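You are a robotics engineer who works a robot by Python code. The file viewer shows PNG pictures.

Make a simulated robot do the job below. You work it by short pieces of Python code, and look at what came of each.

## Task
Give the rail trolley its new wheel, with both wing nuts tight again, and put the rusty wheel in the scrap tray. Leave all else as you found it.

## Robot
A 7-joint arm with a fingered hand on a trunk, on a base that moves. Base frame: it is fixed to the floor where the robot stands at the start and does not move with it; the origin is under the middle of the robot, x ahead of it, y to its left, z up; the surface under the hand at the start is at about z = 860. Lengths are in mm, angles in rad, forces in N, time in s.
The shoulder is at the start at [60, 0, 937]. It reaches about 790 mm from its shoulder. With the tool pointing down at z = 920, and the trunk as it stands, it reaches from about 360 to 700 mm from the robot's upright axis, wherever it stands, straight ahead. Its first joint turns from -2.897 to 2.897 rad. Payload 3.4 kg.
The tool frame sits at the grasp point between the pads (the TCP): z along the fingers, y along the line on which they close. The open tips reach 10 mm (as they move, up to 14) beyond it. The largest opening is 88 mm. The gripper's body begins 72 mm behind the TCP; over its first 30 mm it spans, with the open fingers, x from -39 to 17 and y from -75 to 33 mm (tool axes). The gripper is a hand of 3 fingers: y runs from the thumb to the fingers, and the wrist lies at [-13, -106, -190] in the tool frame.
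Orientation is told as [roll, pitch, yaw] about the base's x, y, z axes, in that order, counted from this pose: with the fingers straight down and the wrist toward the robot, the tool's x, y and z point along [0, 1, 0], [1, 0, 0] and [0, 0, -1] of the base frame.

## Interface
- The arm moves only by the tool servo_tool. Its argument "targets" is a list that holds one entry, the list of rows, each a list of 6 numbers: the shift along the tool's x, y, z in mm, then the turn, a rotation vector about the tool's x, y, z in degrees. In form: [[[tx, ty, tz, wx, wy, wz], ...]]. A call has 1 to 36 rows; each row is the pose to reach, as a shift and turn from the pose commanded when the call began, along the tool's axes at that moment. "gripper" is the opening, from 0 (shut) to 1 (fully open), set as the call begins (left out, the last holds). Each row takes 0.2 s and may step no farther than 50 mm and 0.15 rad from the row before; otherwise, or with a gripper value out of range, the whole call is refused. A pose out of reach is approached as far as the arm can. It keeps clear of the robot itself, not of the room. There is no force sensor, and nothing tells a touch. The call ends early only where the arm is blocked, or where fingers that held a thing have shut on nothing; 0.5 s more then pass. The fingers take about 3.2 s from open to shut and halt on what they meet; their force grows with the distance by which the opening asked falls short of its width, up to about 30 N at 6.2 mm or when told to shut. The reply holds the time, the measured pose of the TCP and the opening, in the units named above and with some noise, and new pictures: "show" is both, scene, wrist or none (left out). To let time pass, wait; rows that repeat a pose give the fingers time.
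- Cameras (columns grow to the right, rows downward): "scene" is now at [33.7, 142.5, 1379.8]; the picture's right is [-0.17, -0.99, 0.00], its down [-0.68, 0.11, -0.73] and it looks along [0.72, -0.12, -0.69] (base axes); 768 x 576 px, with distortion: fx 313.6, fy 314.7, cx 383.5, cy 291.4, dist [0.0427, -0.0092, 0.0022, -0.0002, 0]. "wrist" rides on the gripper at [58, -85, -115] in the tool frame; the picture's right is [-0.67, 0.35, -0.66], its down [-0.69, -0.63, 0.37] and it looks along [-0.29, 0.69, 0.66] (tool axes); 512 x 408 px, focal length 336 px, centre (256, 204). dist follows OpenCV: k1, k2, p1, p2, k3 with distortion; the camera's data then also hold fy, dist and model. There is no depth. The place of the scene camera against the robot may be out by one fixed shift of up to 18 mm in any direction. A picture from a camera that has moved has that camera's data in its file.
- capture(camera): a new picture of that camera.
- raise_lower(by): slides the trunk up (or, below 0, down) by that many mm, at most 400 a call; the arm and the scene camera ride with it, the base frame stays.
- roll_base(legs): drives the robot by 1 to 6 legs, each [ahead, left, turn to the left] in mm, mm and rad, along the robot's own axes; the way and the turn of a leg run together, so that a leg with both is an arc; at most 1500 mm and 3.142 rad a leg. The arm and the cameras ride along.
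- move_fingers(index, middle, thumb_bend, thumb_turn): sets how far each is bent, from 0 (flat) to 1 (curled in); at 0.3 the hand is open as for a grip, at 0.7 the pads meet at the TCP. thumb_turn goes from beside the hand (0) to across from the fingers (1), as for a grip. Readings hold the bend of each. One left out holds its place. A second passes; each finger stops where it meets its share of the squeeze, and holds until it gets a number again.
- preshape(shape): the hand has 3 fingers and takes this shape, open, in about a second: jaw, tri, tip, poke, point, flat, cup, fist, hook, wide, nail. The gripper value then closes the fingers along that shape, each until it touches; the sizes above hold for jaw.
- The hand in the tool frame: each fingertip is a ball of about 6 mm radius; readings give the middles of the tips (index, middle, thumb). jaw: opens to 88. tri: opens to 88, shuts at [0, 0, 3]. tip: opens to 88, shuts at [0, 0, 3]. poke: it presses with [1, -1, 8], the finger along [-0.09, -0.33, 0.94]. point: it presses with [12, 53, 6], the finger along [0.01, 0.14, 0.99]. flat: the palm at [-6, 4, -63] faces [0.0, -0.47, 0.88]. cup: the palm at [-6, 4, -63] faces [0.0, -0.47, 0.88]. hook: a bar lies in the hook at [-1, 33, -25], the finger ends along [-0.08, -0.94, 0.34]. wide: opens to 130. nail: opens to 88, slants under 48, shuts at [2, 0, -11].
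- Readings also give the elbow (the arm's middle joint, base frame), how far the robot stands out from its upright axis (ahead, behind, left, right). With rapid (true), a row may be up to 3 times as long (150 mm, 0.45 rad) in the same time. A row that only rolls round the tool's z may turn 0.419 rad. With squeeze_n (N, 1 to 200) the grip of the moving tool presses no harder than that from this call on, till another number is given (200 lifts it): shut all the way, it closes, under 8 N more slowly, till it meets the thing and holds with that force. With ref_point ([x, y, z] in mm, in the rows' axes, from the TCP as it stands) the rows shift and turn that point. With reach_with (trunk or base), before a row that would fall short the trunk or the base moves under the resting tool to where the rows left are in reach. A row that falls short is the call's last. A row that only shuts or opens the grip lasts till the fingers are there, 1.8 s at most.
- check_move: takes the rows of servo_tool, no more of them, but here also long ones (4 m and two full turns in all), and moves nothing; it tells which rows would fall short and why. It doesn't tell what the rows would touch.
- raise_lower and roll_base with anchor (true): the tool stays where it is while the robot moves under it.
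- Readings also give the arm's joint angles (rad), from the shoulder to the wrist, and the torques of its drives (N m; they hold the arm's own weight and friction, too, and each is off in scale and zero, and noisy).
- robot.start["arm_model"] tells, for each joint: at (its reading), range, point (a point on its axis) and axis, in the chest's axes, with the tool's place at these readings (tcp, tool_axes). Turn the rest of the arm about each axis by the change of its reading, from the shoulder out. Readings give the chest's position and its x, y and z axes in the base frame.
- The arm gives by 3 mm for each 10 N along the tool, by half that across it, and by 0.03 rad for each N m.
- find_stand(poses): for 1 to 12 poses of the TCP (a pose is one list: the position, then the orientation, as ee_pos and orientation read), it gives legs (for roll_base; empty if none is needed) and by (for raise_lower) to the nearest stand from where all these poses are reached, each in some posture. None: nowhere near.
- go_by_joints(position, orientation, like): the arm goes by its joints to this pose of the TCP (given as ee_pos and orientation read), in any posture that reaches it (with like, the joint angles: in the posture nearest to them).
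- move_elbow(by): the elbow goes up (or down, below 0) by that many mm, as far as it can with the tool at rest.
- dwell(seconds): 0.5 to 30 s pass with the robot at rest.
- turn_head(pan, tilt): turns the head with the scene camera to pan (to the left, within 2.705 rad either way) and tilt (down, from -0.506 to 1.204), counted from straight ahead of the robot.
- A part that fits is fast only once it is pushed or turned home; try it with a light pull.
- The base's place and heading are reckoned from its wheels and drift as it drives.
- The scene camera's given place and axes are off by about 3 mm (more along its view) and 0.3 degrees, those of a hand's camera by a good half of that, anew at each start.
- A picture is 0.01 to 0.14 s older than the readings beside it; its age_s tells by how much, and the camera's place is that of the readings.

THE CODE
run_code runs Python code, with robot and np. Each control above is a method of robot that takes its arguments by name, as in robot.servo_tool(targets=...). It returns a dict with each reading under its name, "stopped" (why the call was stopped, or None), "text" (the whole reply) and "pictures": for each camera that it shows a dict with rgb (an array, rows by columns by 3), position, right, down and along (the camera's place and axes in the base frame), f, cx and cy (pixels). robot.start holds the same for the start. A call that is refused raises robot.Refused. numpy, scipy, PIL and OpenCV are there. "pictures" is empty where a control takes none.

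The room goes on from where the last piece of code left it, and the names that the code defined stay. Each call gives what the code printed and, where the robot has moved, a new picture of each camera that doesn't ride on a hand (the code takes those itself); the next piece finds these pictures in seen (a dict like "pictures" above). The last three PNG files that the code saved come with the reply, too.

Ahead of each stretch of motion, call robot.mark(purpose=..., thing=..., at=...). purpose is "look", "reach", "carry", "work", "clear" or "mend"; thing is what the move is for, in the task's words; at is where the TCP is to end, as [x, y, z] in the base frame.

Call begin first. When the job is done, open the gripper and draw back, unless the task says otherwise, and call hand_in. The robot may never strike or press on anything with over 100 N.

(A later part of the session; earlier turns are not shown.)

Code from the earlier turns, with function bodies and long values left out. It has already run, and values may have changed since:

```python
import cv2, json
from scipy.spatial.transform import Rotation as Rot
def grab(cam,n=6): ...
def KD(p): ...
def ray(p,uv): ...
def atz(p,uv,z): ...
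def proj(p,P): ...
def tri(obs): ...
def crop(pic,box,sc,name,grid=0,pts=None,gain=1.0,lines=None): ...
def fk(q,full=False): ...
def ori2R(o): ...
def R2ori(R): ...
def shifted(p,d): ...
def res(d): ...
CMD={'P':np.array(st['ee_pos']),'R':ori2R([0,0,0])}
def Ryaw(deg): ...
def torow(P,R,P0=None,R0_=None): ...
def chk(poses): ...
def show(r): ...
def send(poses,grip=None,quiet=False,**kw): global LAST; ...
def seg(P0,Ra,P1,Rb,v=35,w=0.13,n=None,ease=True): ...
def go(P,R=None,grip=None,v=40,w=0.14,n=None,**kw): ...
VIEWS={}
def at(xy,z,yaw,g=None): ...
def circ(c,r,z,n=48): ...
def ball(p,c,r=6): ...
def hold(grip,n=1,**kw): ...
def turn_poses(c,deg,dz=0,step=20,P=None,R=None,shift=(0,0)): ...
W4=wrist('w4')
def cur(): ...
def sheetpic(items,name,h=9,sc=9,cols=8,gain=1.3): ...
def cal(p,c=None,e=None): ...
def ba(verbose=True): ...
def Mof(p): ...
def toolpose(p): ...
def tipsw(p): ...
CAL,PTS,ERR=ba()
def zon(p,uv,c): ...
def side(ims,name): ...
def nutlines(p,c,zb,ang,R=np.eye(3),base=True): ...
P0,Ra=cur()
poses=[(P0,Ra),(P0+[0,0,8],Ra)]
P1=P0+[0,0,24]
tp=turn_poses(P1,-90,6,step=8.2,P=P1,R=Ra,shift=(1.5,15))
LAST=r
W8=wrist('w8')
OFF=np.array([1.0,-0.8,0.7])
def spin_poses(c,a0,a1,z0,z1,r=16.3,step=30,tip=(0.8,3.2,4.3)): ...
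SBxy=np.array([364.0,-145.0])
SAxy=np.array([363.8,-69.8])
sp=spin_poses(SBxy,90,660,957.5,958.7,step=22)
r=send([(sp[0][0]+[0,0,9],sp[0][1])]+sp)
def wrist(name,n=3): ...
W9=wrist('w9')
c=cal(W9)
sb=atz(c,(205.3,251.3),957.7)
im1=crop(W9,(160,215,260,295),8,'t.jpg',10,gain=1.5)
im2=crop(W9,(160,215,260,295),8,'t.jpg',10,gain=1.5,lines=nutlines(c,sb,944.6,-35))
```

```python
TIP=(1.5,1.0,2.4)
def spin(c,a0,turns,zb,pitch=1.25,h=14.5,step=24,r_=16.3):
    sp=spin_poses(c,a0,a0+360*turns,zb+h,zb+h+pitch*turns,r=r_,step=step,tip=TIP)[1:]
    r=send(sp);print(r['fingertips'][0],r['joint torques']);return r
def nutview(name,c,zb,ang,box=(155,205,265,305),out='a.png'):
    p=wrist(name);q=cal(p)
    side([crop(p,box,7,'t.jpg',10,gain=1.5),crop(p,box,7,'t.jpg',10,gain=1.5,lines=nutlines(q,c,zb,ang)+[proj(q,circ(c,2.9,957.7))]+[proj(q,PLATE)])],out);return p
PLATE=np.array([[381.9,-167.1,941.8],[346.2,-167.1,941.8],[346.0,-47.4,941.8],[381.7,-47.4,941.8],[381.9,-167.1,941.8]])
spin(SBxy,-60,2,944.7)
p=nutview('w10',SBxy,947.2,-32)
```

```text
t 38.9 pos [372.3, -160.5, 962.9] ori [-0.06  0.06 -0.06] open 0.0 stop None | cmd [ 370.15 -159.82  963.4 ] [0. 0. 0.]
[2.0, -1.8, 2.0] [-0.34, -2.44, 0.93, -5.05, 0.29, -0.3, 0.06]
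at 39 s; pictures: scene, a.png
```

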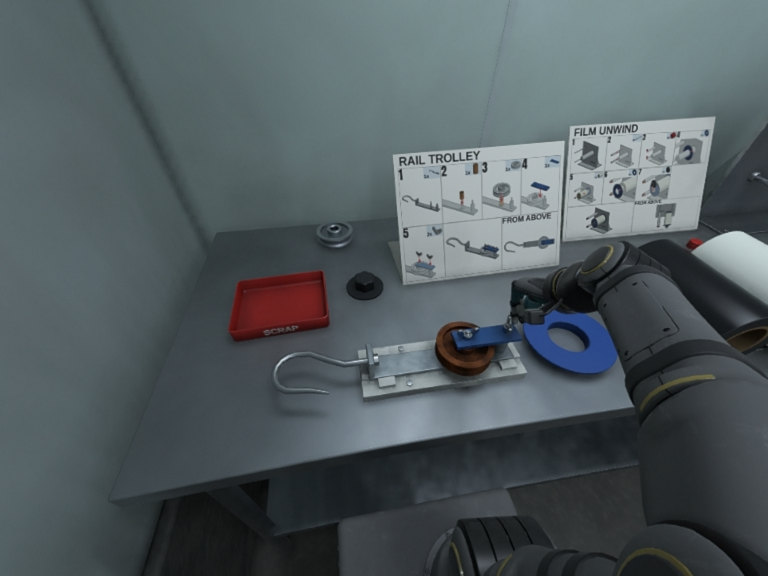

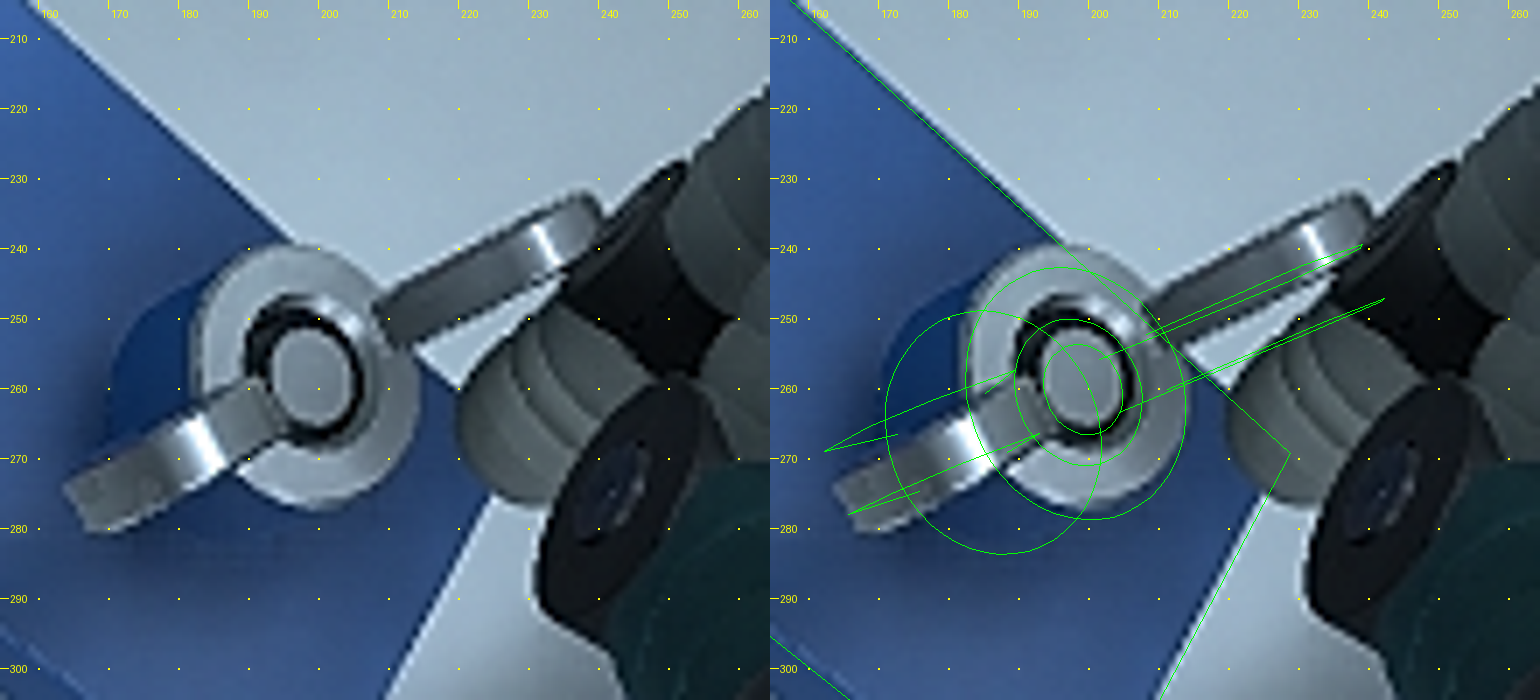

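```python
spin(SBxy,-60,2,947.2)
p=nutview('w11',SBxy,949.7,-27)
```

```text
t 45.8 pos [371.5, -160.2, 966.5] ori [-0.06  0.06 -0.06] open 0.0 stop None | cmd [ 370.15 -159.82  965.9 ] [0. 0. 0.]
[1.8, 0.7, 2.8] [-0.44, -2.03, 1.16, -5.24, 0.24, -0.33, 0.12]
at 46 s; pictures: scene, a.png
```

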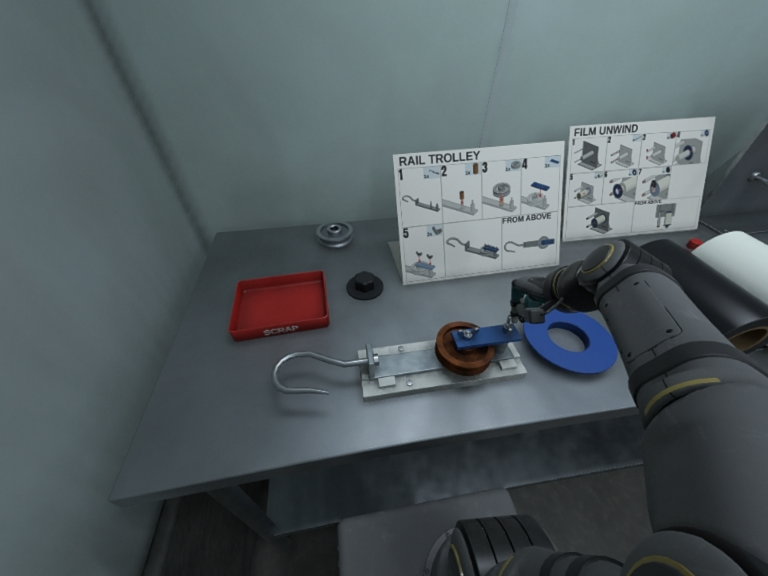

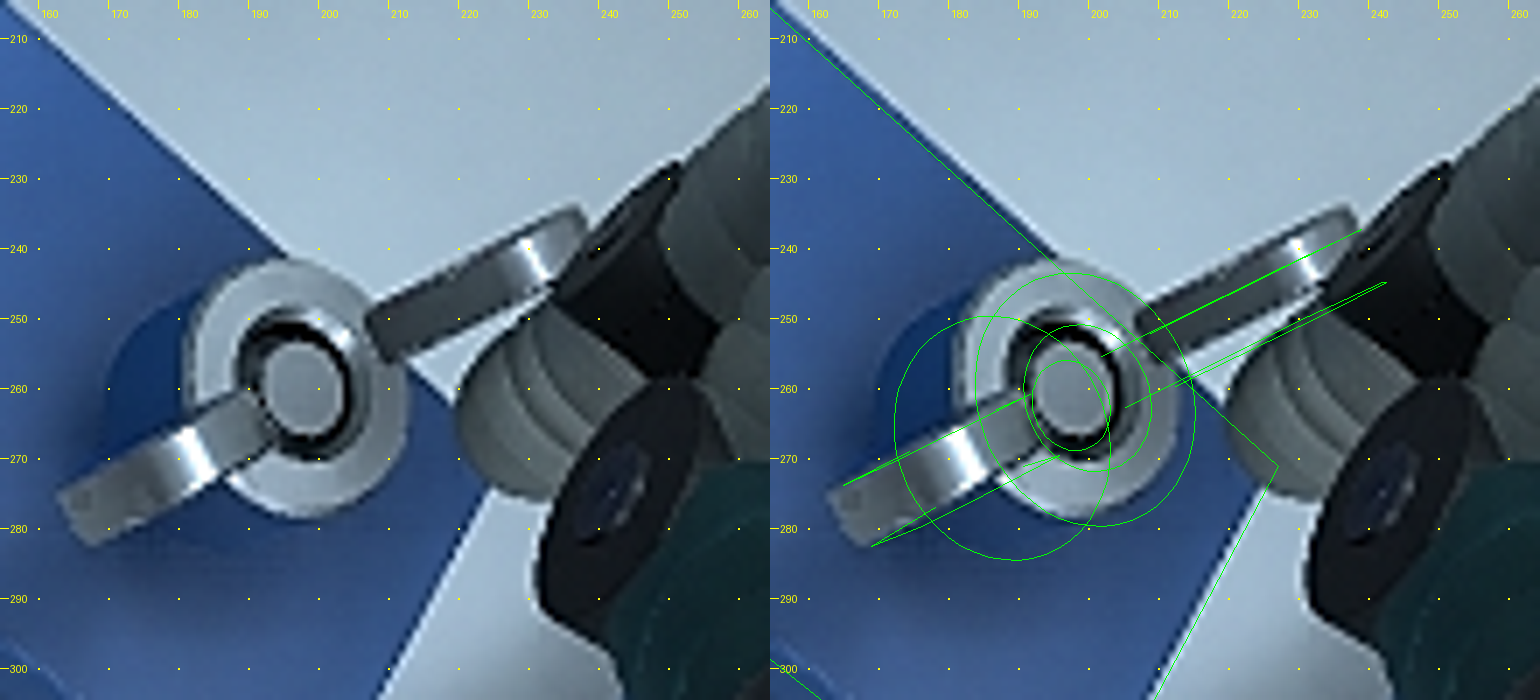

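```python
sp=spin_poses(SBxy,-60,55,963,962,step=24,tip=TIP)[1:]
e=sp[-1][0];R=CMD['R']
r=send(sp+[(e+[0.5,-0.5,3],R),(e+[0,0,16],R),(np.array([366,-138,990.]),R)])
robot.mark(purpose='reach',thing='right wing nut',at=[364,-143,956.5])
r=robot.preshape(shape='jaw');LAST=r
G=np.array([-1.8,0.3,0])
P,R=at(SBxy,972,0)
r=go(P-OFF,R,grip=0.45,n=5)
p=nutview('w12',SBxy,947,90,box=(170,215,280,325));print(toolpose(p)[0])
```

```text
t 48.1 pos [368.0, -137.9, 988.9] ori [-0.06 -0.06 -0.06] open 0.0 stop None | cmd [ 366. -138.  990.] [0. 0. 0.]
t 50.6 pos [362.4, -143.3, 970.9] ori [-0.06 -0.06 -0.06] open 38.4 stop None | cmd [ 362.7 -142.4  971.3] [0. 0. 0.]
[ 363.18 -142.12  971.67]
at 51 s; pictures: scene, a.png
```

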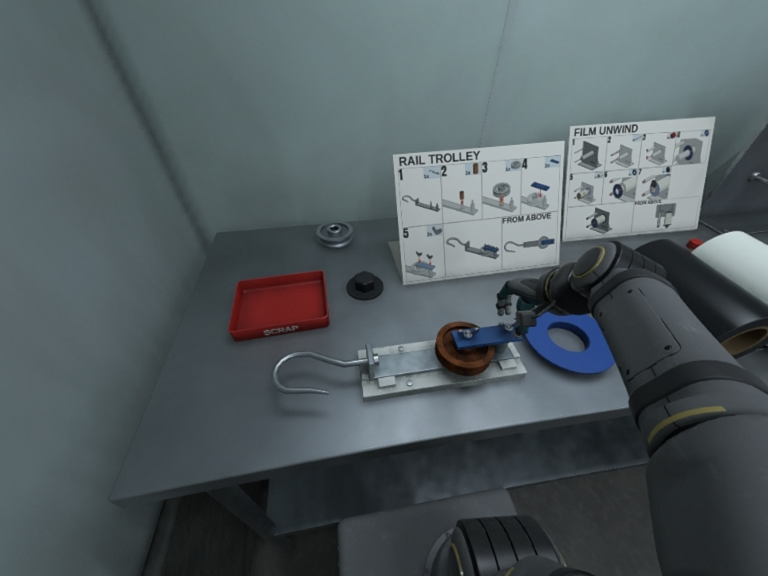

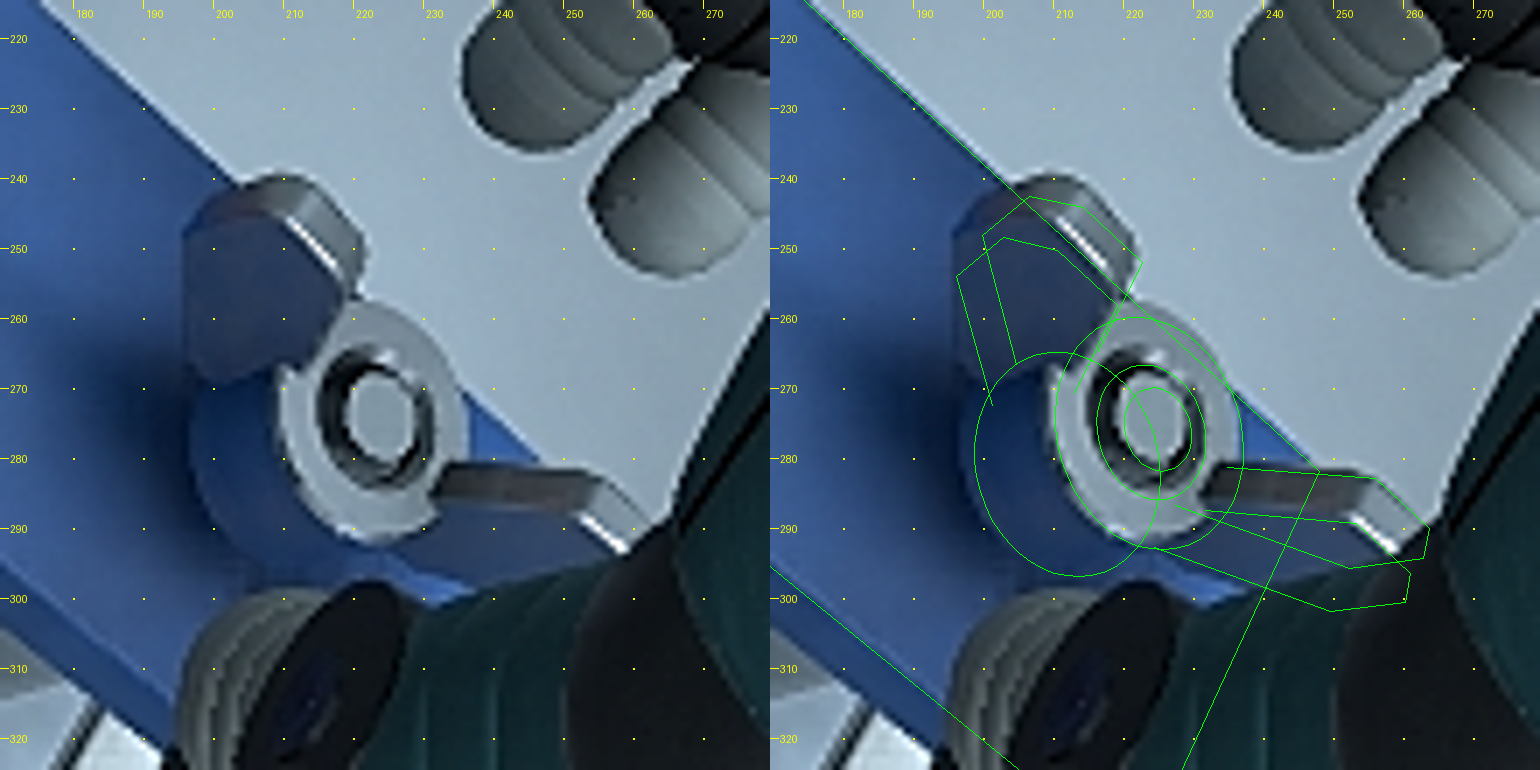

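```python
r=go(CMD['P']+[0.5,-0.4,-15],n=3)
r=hold(0.0,squeeze_n=10);print(r['fingertips'],r['joint torques'])
p=nutview('w13',SBxy,947,90,box=(180,210,290,320));print(toolpose(p)[0])
```

```text
t 51.7 pos [364.0, -144.7, 956.1] ori [ 0.06 -0.06 -0.06] open 38.9 stop None | cmd [ 363.2 -142.8  956.3] [0. 0. 0.]
t 53.8 pos [364.1, -144.5, 955.9] ori [ 0.06 -0.06 -0.06] open 10.0 stop None | cmd [ 363.2 -142.8  956.3] [0. 0. 0.]
[[4.8, 11.6, 2.9], [-9.1, 10.9, 2.7], [0.1, -10.8, 2.9]] [-0.01, -1.99, 0.79, -5.16, 0.12, -0.27, 0.07]
[ 363.38 -143.86  956.42]
at 54 s; pictures: scene, a.png
```

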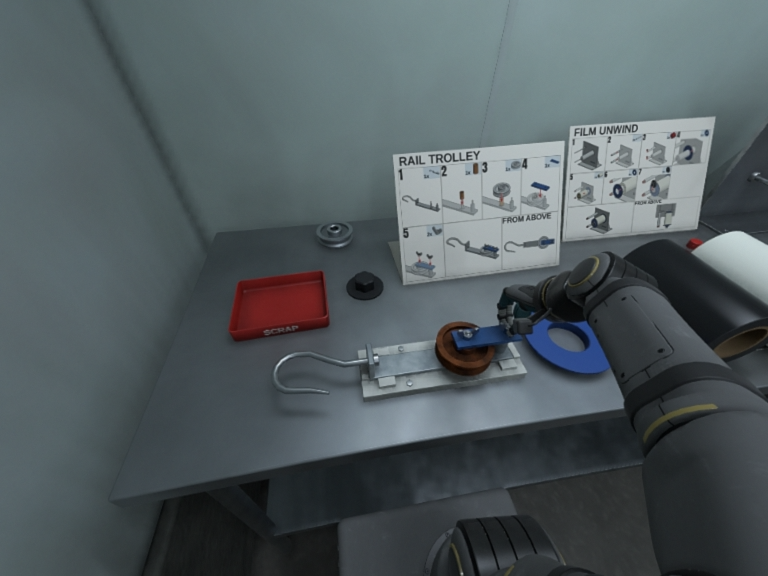

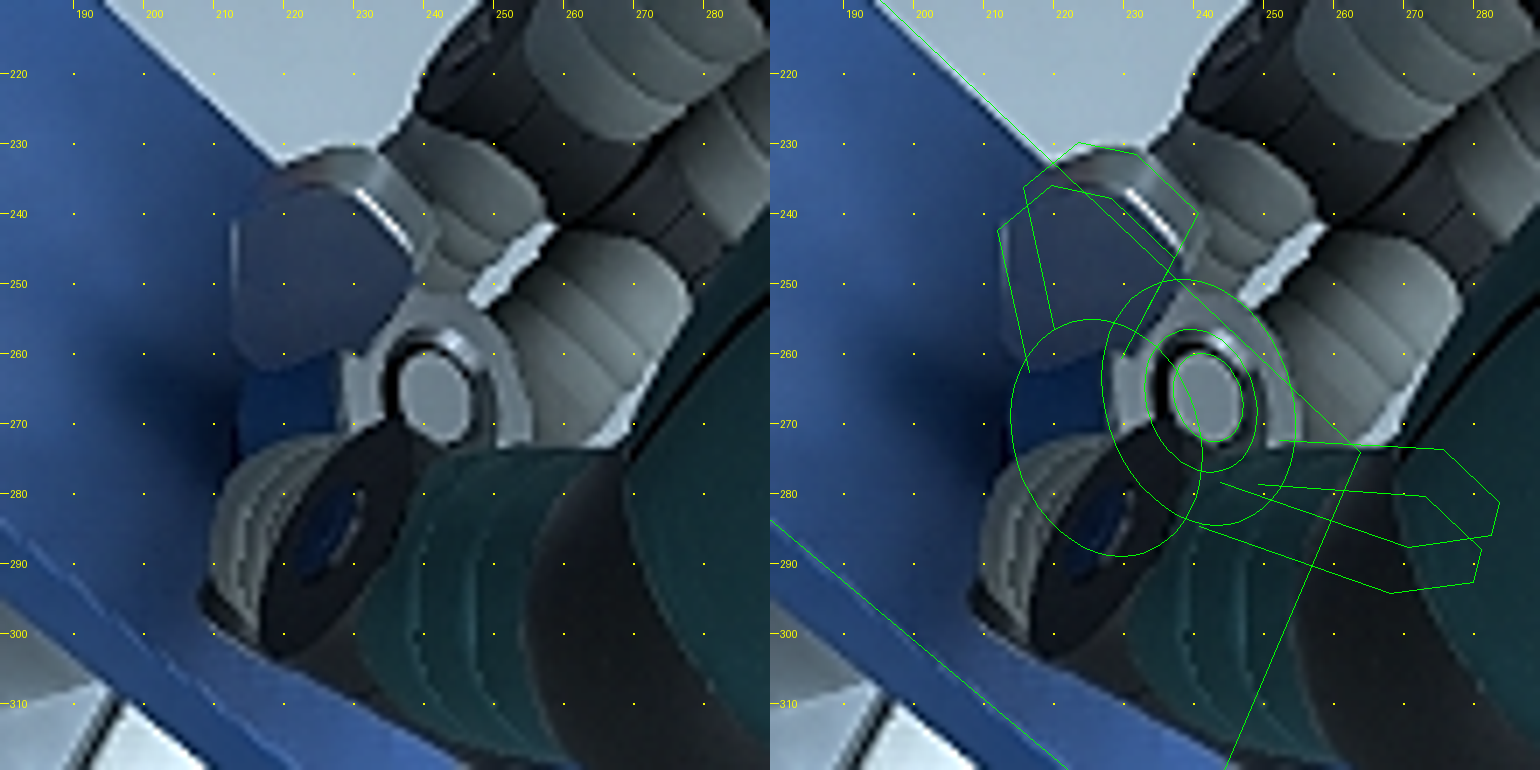

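```python
GRIPB=cur()
robot.mark(purpose='carry',thing='right wing nut',at=[480,-130,873])
c=CMD['P']+CMD['R']@np.array([-1.3,0.5,0])
tp=turn_poses(c,24,3,step=8);e,R=tp[-1]
r=send(tp+[(e+[0,0,3],R),(e+[0,0,6],R)]);print(r['fingertips'],r['joint torques'])
p=nutview('w14',SBxy,956,114,box=(180,210,290,320));print(toolpose(p)[0])
```

```text
t 55.3 pos [364.3, -143.6, 965.4] ori [-0.06  0.   24.01] open 9.9 stop None | cmd [ 362.71 -143.12  965.3 ] [ 0.  0. 24.]
[[4.8, 11.6, 2.9], [-9.1, 10.9, 2.7], [0.2, -11.8, 3.0]] [-0.05, -1.91, 1.03, -5.42, 0.38, -0.12, 0.11]
[ 363.84 -144.63  964.95]
at 55 s; pictures: scene, a.png
```

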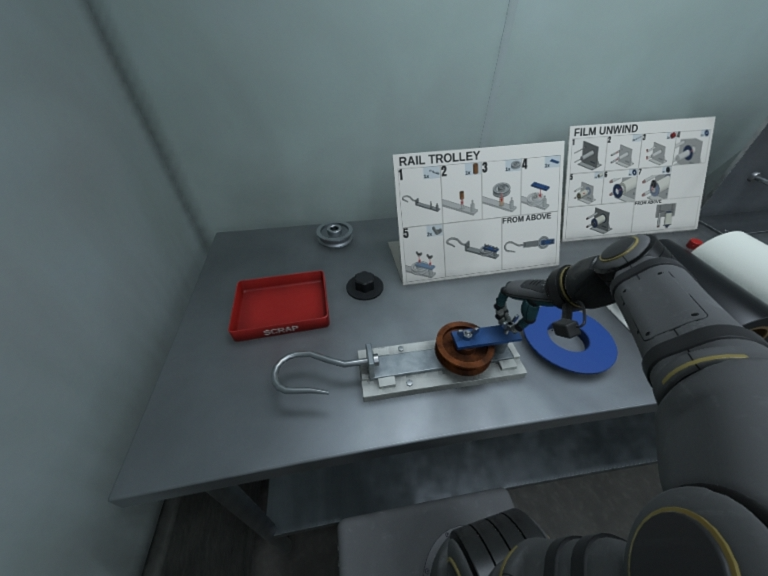

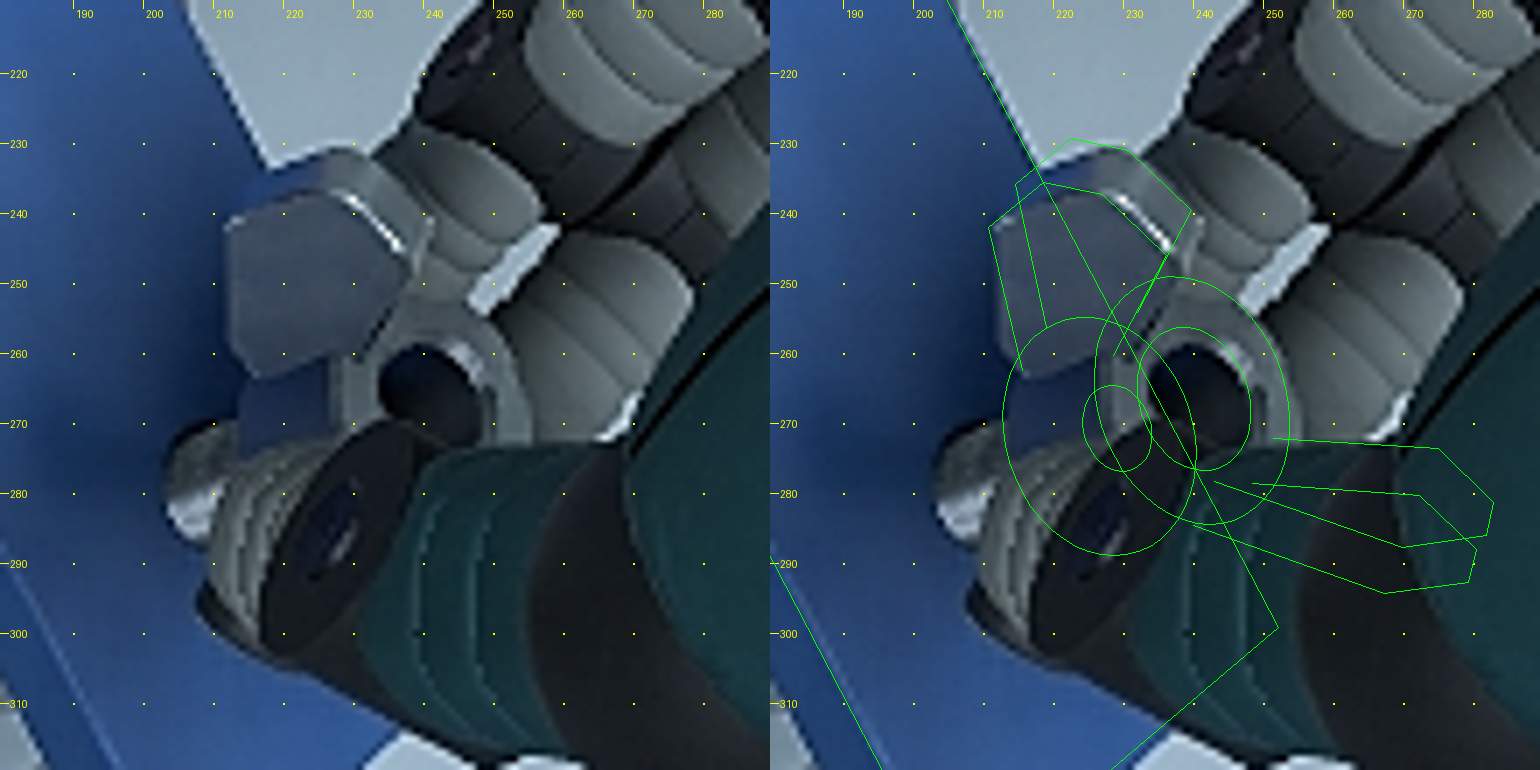

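```python
c4=cal(W4,e=ERR['w4'])
crop(W4,(35,280,85,330),12,'b.png',10,gain=1.4,pts=proj(c4,[[314.6,-179.2,z] for z in (880,870,865,860)]))
print(zon(c4,(47.7,304),PTS['jig_nr']))
from scipy.interpolate import CubicSpline
def path(pts,R1=None,v=32,rad=25,w=0.13,rspan=(0,1),vend=8,vstart=10):
    # polyline with rounded corners, sampled with an eased speed
    pts=[CMD['P'].copy()]+[np.array(p,float) for p in pts];D=[pts[0]]
    for i in range(1,len(pts)-1):
        a,b,c=pts[i-1],pts[i],pts[i+1];la=np.linalg.norm(a-b);lc=np.linalg.norm(c-b)
        a2=b+(a-b)/la*min(rad,la*.5);c2=b+(c-b)/lc*min(rad,lc*.5)
        D+=[(1-t)**2*a2+2*t*(1-t)*b+t*t*c2 for t in np.linspace(0,1,12)]
    D.append(pts[-1]);D=np.array(D);S=np.r_[0,np.cumsum(np.linalg.norm(np.diff(D,axis=0),axis=1)+1e-9)];L=S[-1]
    Ra=CMD['R'];R1=Ra if R1 is None else (Ryaw(R1) if np.isscalar(R1) else R1);rv=Rot.from_matrix(Ra.T@R1).as_rotvec();an=np.linalg.norm(rv)
    if an>1e-6: v=min(v,w*L*(rspan[1]-rspan[0])/an)
    ss=np.linspace(0,L,400);vv=np.minimum(v,np.minimum(np.sqrt(vstart**2+2*12*ss),np.sqrt(vend**2+2*7*(L-ss))));T=np.r_[0,np.cumsum(np.diff(ss)/vv[1:])]
    n=int(np.ceil(T[-1]));out=[]
    for t in np.linspace(0,T[-1],n+1)[1:]:
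        s_=np.interp(t,T,ss);f=np.clip((s_/L-rspan[0])/(rspan[1]-rspan[0]),0,1)
        out.append((np.array([np.interp(s_,S,D[:,k]) for k in range(3)]),Ra@Rot.from_rotvec(rv*f).as_matrix()))
    return out
P=CMD['P']
r=send(path([P+[0,0,18],[440,-133,983],[479,-128,935],[479,-128,888]],0,rspan=(0.1,0.8),vstart=4));print(r['fingertips'],r['joint torques'])
p=wrist('w15');crop(p,(0,0,512,408),2.5,'a.png',20,gain=1.2)
```

```text
[ 314.69 -179.24  863.45]
t 57.8 pos [481.4, -127.5, 888.1] ori [ 0.   -0.11  0.11] open 9.9 stop None | cmd [ 479. -128.  888.] [0. 0. 0.]
[[5.2, 9.1, 2.4], [-9.8, 10.8, 5.2], [-0.3, -9.7, 1.7]] [0.1, -6.29, -0.27, -4.66, 0.27, -0.31, 0.03]
at 58 s; pictures: scene, b.png, a.png
```

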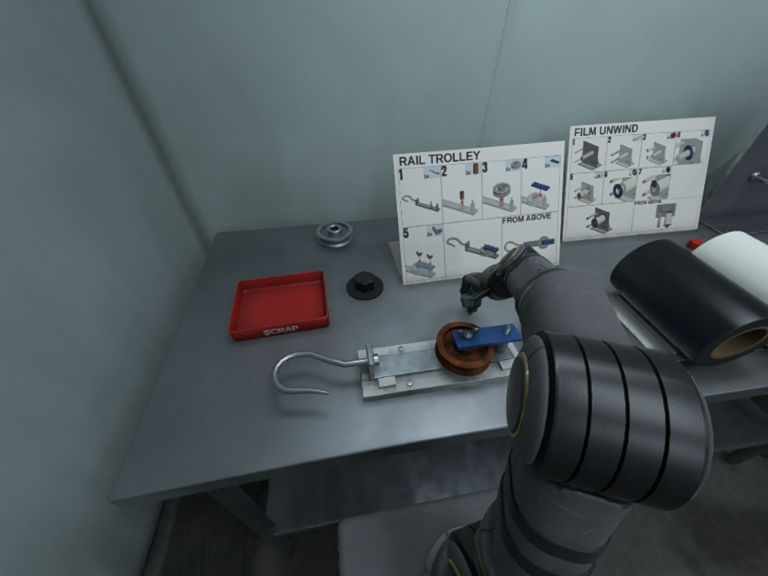

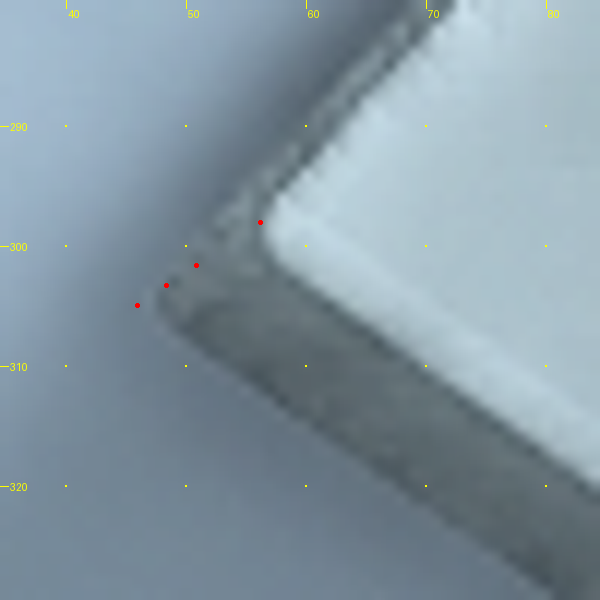

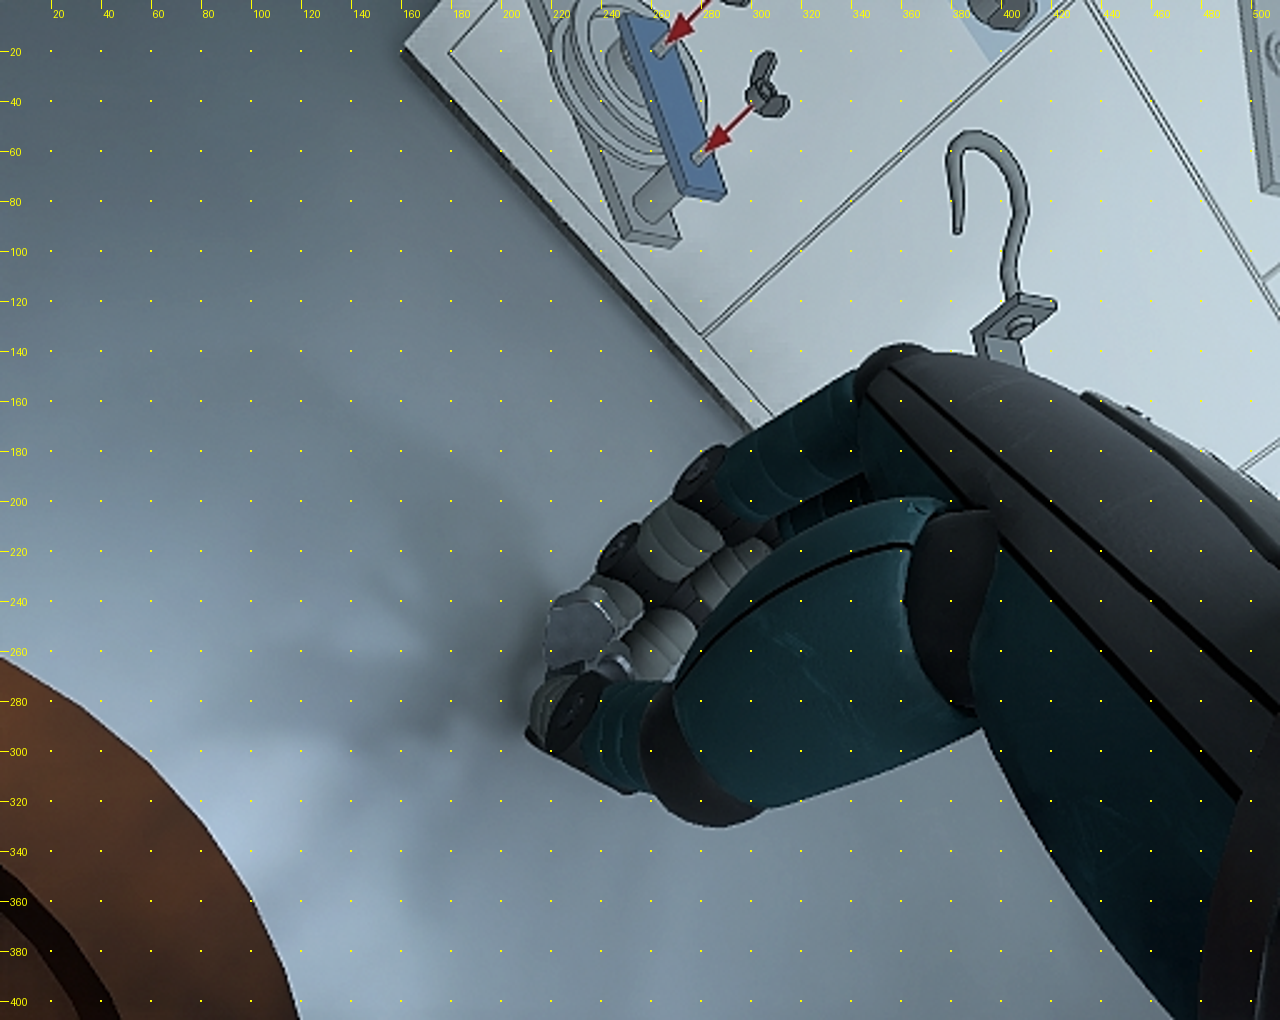

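```python
im1=crop(p,(180,210,290,320),5,'t.jpg',10,gain=1.7)
r=go([479,-128,873.5],n=4);print(r['fingertips'],r['joint torques'])
p=wrist('w16');im2=crop(p,(180,210,290,320),5,'t.jpg',10,gain=1.7)
robot.mark(purpose='clear',thing='right wing nut',at=[480,-128,900])
r=hold(0.4);print(r['fingertips'],r['joint torques'])
p=wrist('w17');im3=crop(p,(180,210,290,320),5,'t.jpg',10,gain=1.7)
side([im1,im2,im3],'a.png')
```

```text
t 58.9 pos [481.3, -127.9, 873.1] ori [ 0.   -0.11  0.11] open 9.0 stop None | cmd [ 479.  -128.   873.5] [0. 0. 0.]
[[5.2, 9.1, 2.4], [-9.8, 10.8, 5.2], [0.2, -11.4, 1.7]] [0.23, -5.61, -0.24, -4.62, 0.29, -0.29, 0.05]
t 60.4 pos [481.8, -129.7, 873.4] ori [ 0.   -0.11  0.11] open 34.2 stop None | cmd [ 479.  -128.   873.5] [0. 0. 0.]
[[4.9, 23.2, 3.1], [-9.5, 23.7, 3.7], [-0.1, -25.3, 2.6]] [-0.19, -6.05, -0.38, -4.75, 0.18, -0.21, 0.07]
at 60 s; pictures: scene, a.png
```

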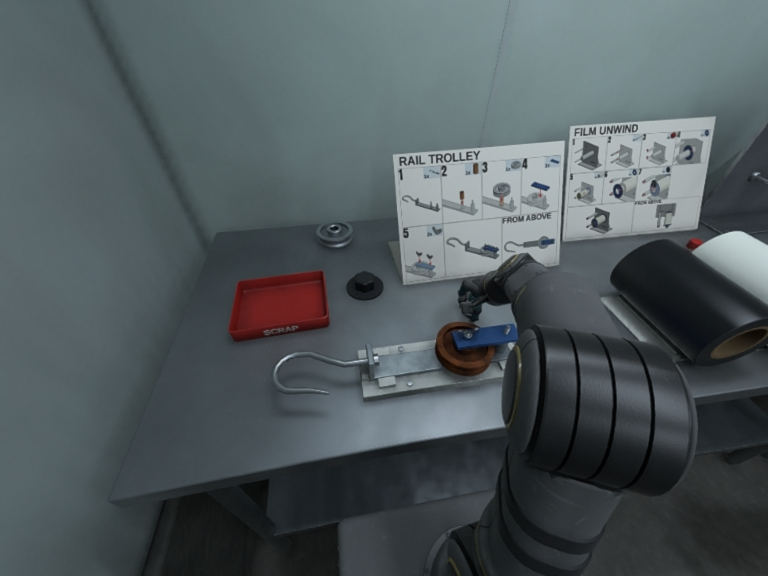

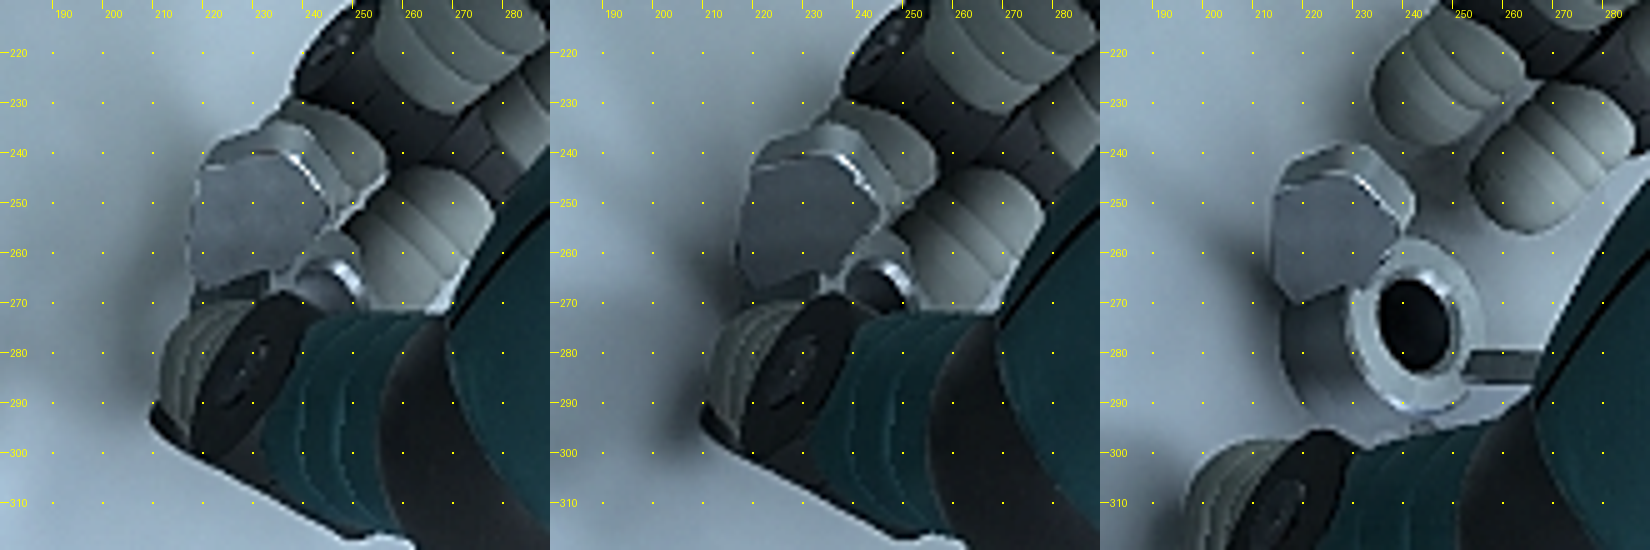

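```python
print(atz(cal(p),(242.5,274.5),873),toolpose(p)[0]);PLACEB=cur()
robot.mark(purpose='reach',thing='left wing nut',at=[363.5,-68,952])
P=CMD['P'];Pn,Rn=at(SAxy,972,0,g=np.array([-2.0,0.3,0]));Pn=Pn-OFF
r=send(path([P+[0,0,60],[450,-115,992],[Pn[0],Pn[1],992],Pn]),grip=0.45)
p=nutview('w18',SAxy,941.9,90,box=(170,215,280,325));print(toolpose(p)[0])
crop(p,(0,0,512,408),2.5,'b.png',20,gain=1.2)
```

```text
[ 480.25 -132.02  873.  ] [ 481.24 -127.72  873.94]
t 63.0 pos [364.5, -68.2, 971.7] ori [0.   0.   0.06] open 38.4 stop None | cmd [362.5 -67.  971.3] [0. 0. 0.]
[363.44 -67.18 973.01]
at 63 s; pictures: scene, a.png, b.png
```

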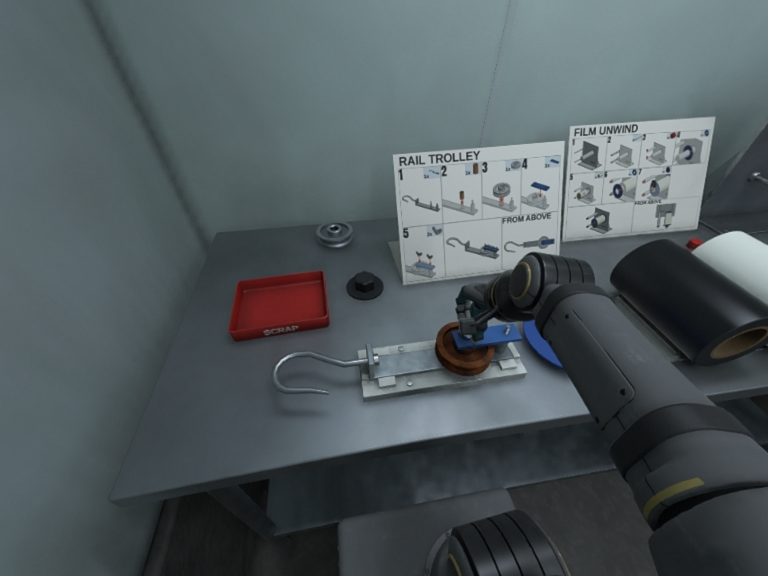

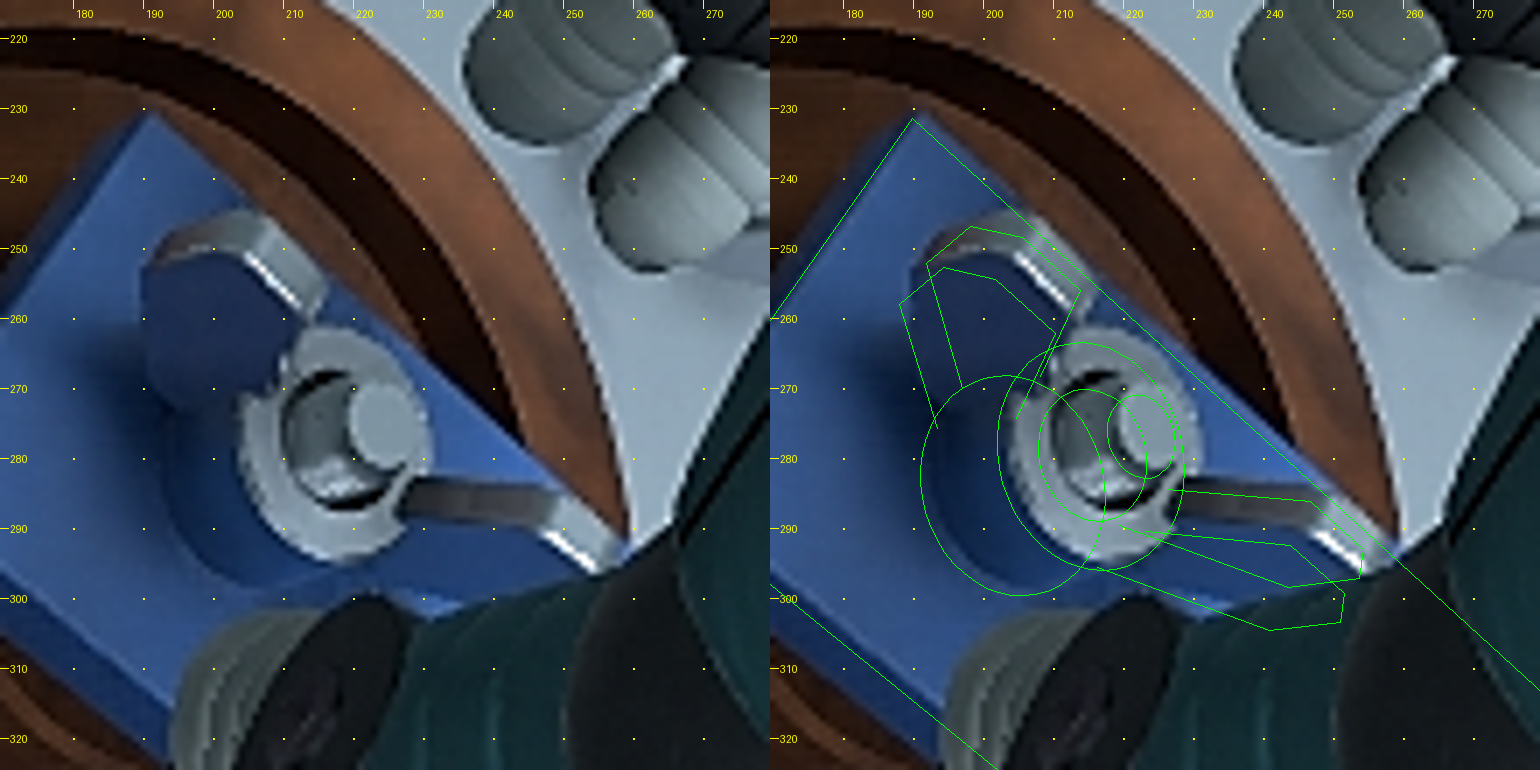

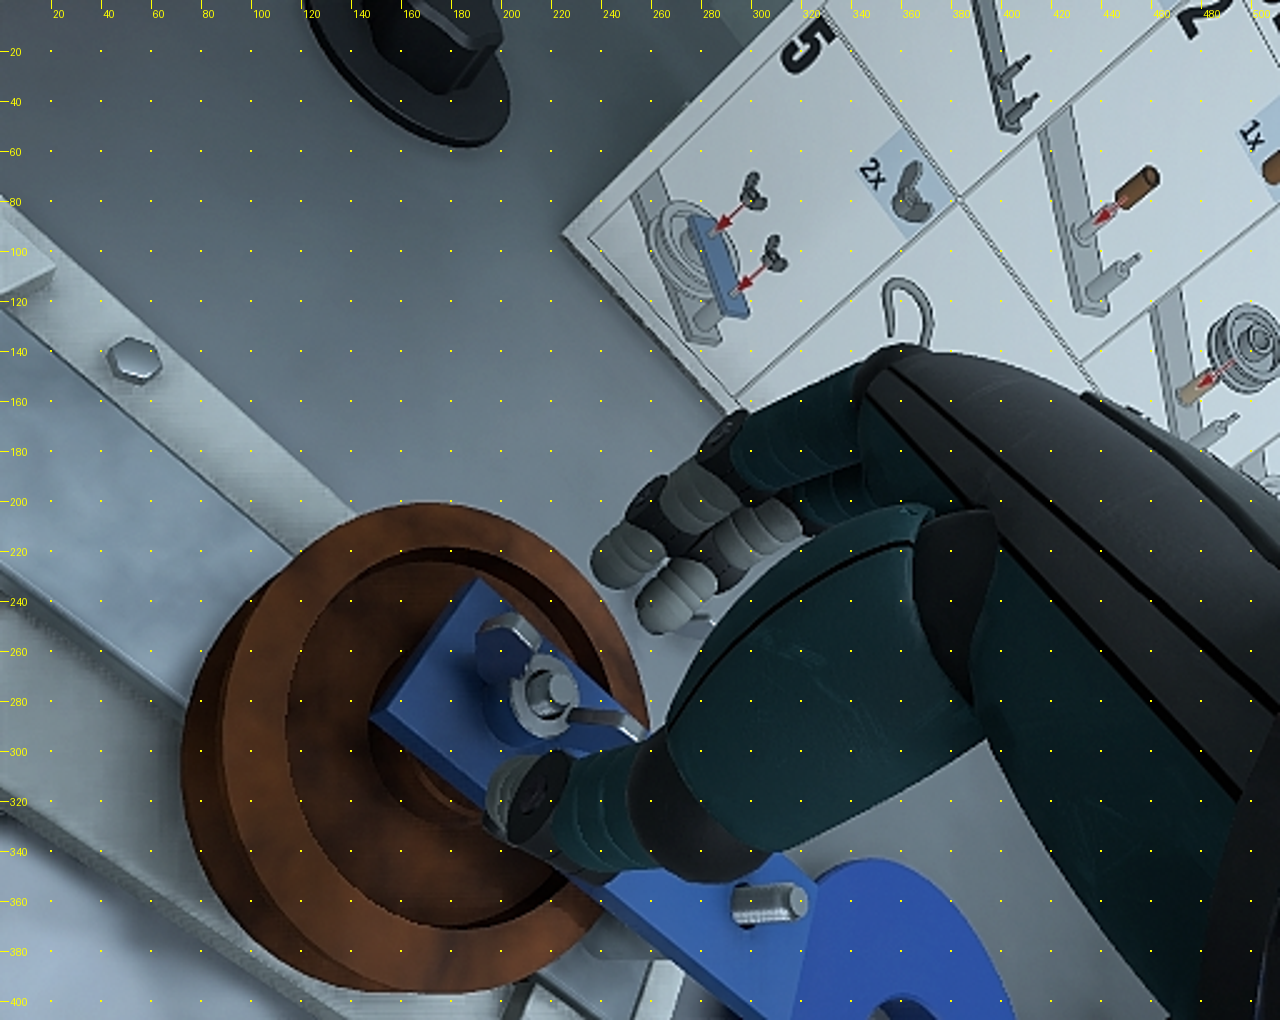

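```python
crop(p,(280,335,340,385),14,'b.png',10,gain=1.3)
r=go(CMD['P']+[0.9,-0.5,-19.8],n=3)
r=hold(0.0,squeeze_n=25);print(r['fingertips'],r['joint torques'])
robot.mark(purpose='work',thing='left wing nut',at=[362,-69,952])
cA=(CMD['P']+CMD['R']@np.array([-3.0,0.4,0]))[:2]
r=send(turn_poses(cA,60,0.2,step=10));print(r['fingertips'],r['joint torques'])
p=nutview('w19',SAxy,942.1,150,box=(180,210,290,320));print(toolpose(p)[0])
```

```text
t 64.0 pos [365.1, -68.9, 951.6] ori [0.   0.   0.06] open 38.4 stop None | cmd [363.4 -67.5 951.5] [0. 0. 0.]
t 66.1 pos [364.5, -67.7, 951.7] ori [ 0.   -0.11  0.06] open 5.7 stop None | cmd [363.4 -67.5 951.5] [0. 0. 0.]
[[6.1, 6.0, 2.6], [-7.7, 9.6, 4.2], [0.6, -9.7, 2.1]] [1.36, -1.25, 0.03, -4.51, -0.57, -0.09, 0.02]
t 68.2 pos [361.6, -68.1, 951.5] ori [-0.11 -0.06 60.05] open 5.5 stop None | cmd [361.   -69.35 951.7 ] [ 0.  0. 60.]
[[4.3, 6.4, 2.8], [-13.6, 6.5, 3.2], [3.4, -8.6, 2.0]] [0.74, 0.58, 0.81, -7.13, 0.01, -0.83, -0.14]
[360.29 -67.27 952.5 ]
at 68 s; pictures: scene, b.png, a.png
```

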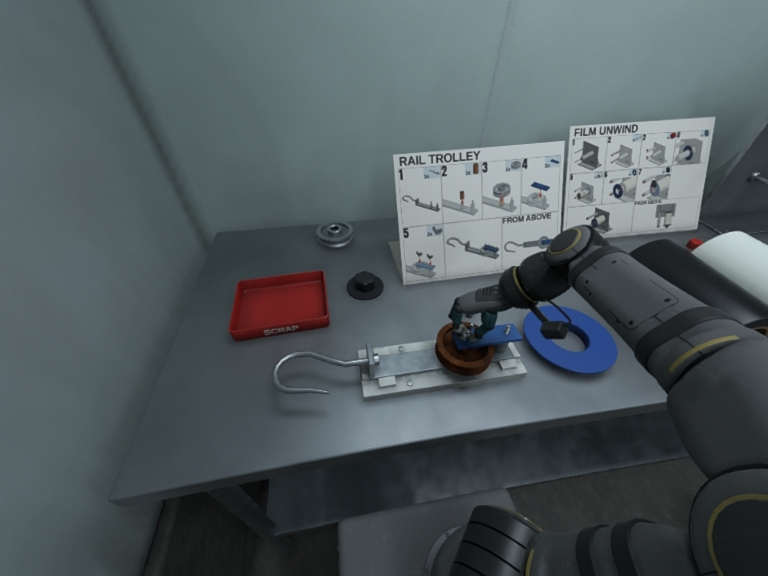

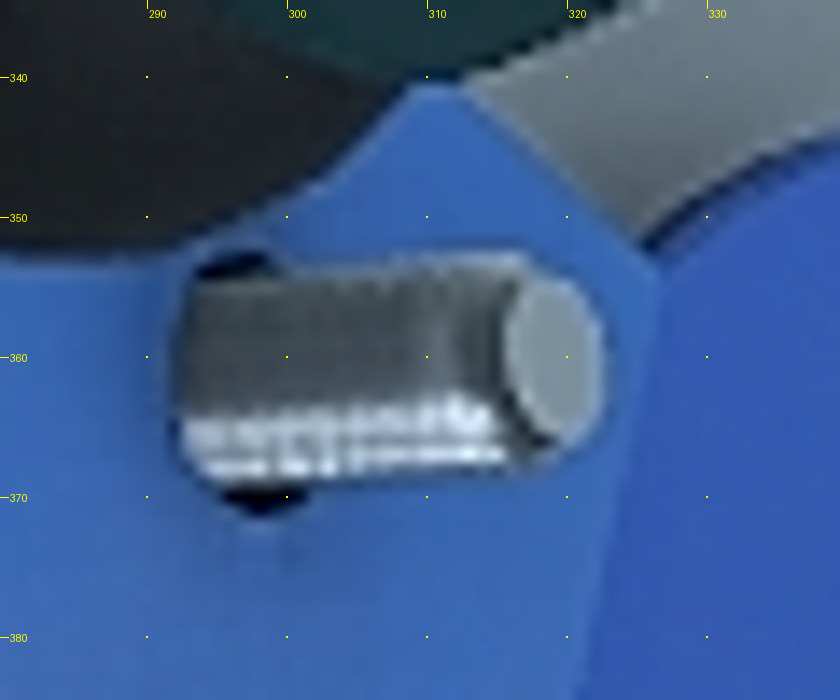

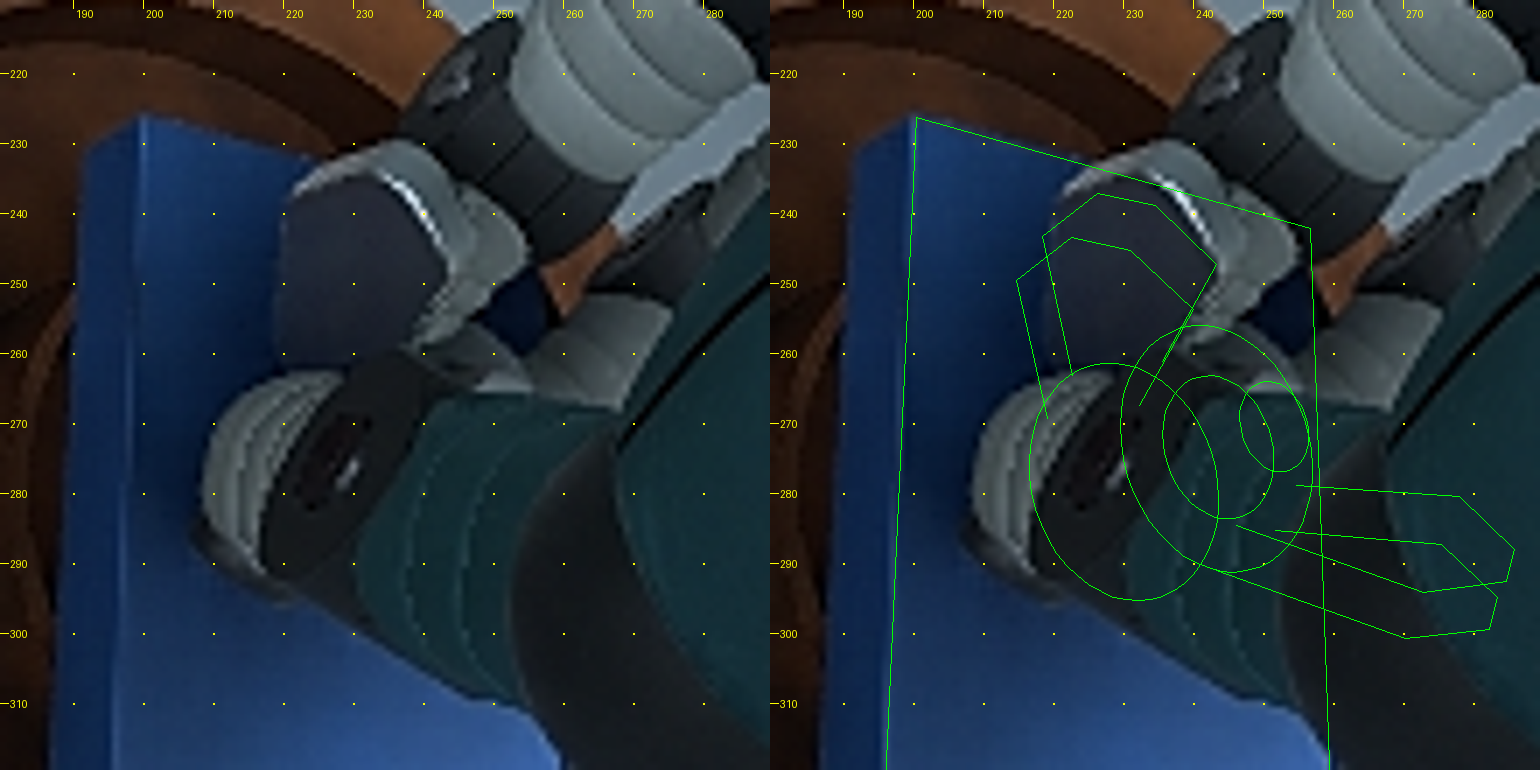

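```python
robot.mark(purpose='reach',thing='left wing nut',at=[371,-57,959])
P0,Ra=cur();P1=P0+[0,0,24]
tgt=np.array([SAxy[0]+16.3*np.cos(np.radians(60)),SAxy[1]+16.3*np.sin(np.radians(60)),0])-Ryaw(0)@np.array(TIP)-OFF
tp=turn_poses(P1,-60,4,step=8.2,P=P1,R=Ra,shift=(tgt-P1)[:2])
r=send([(P0,Ra),(P0+[0,0,8],Ra),(P1,Ra)]+tp,grip=0.35,squeeze_n=200)
r=robot.preshape(shape='poke');LAST=r
p=nutview('w20',SAxy,942.1,140,box=(150,240,260,350),out='b.png')
```

```text
t 72.1 pos [371.0, -57.8, 979.3] ori [-0.23 -0.06  0.  ] open 31.0 stop None | cmd [369.95 -56.38 979.7 ] [ 0.  0. -0.]
at 74 s; pictures: scene, b.png
```

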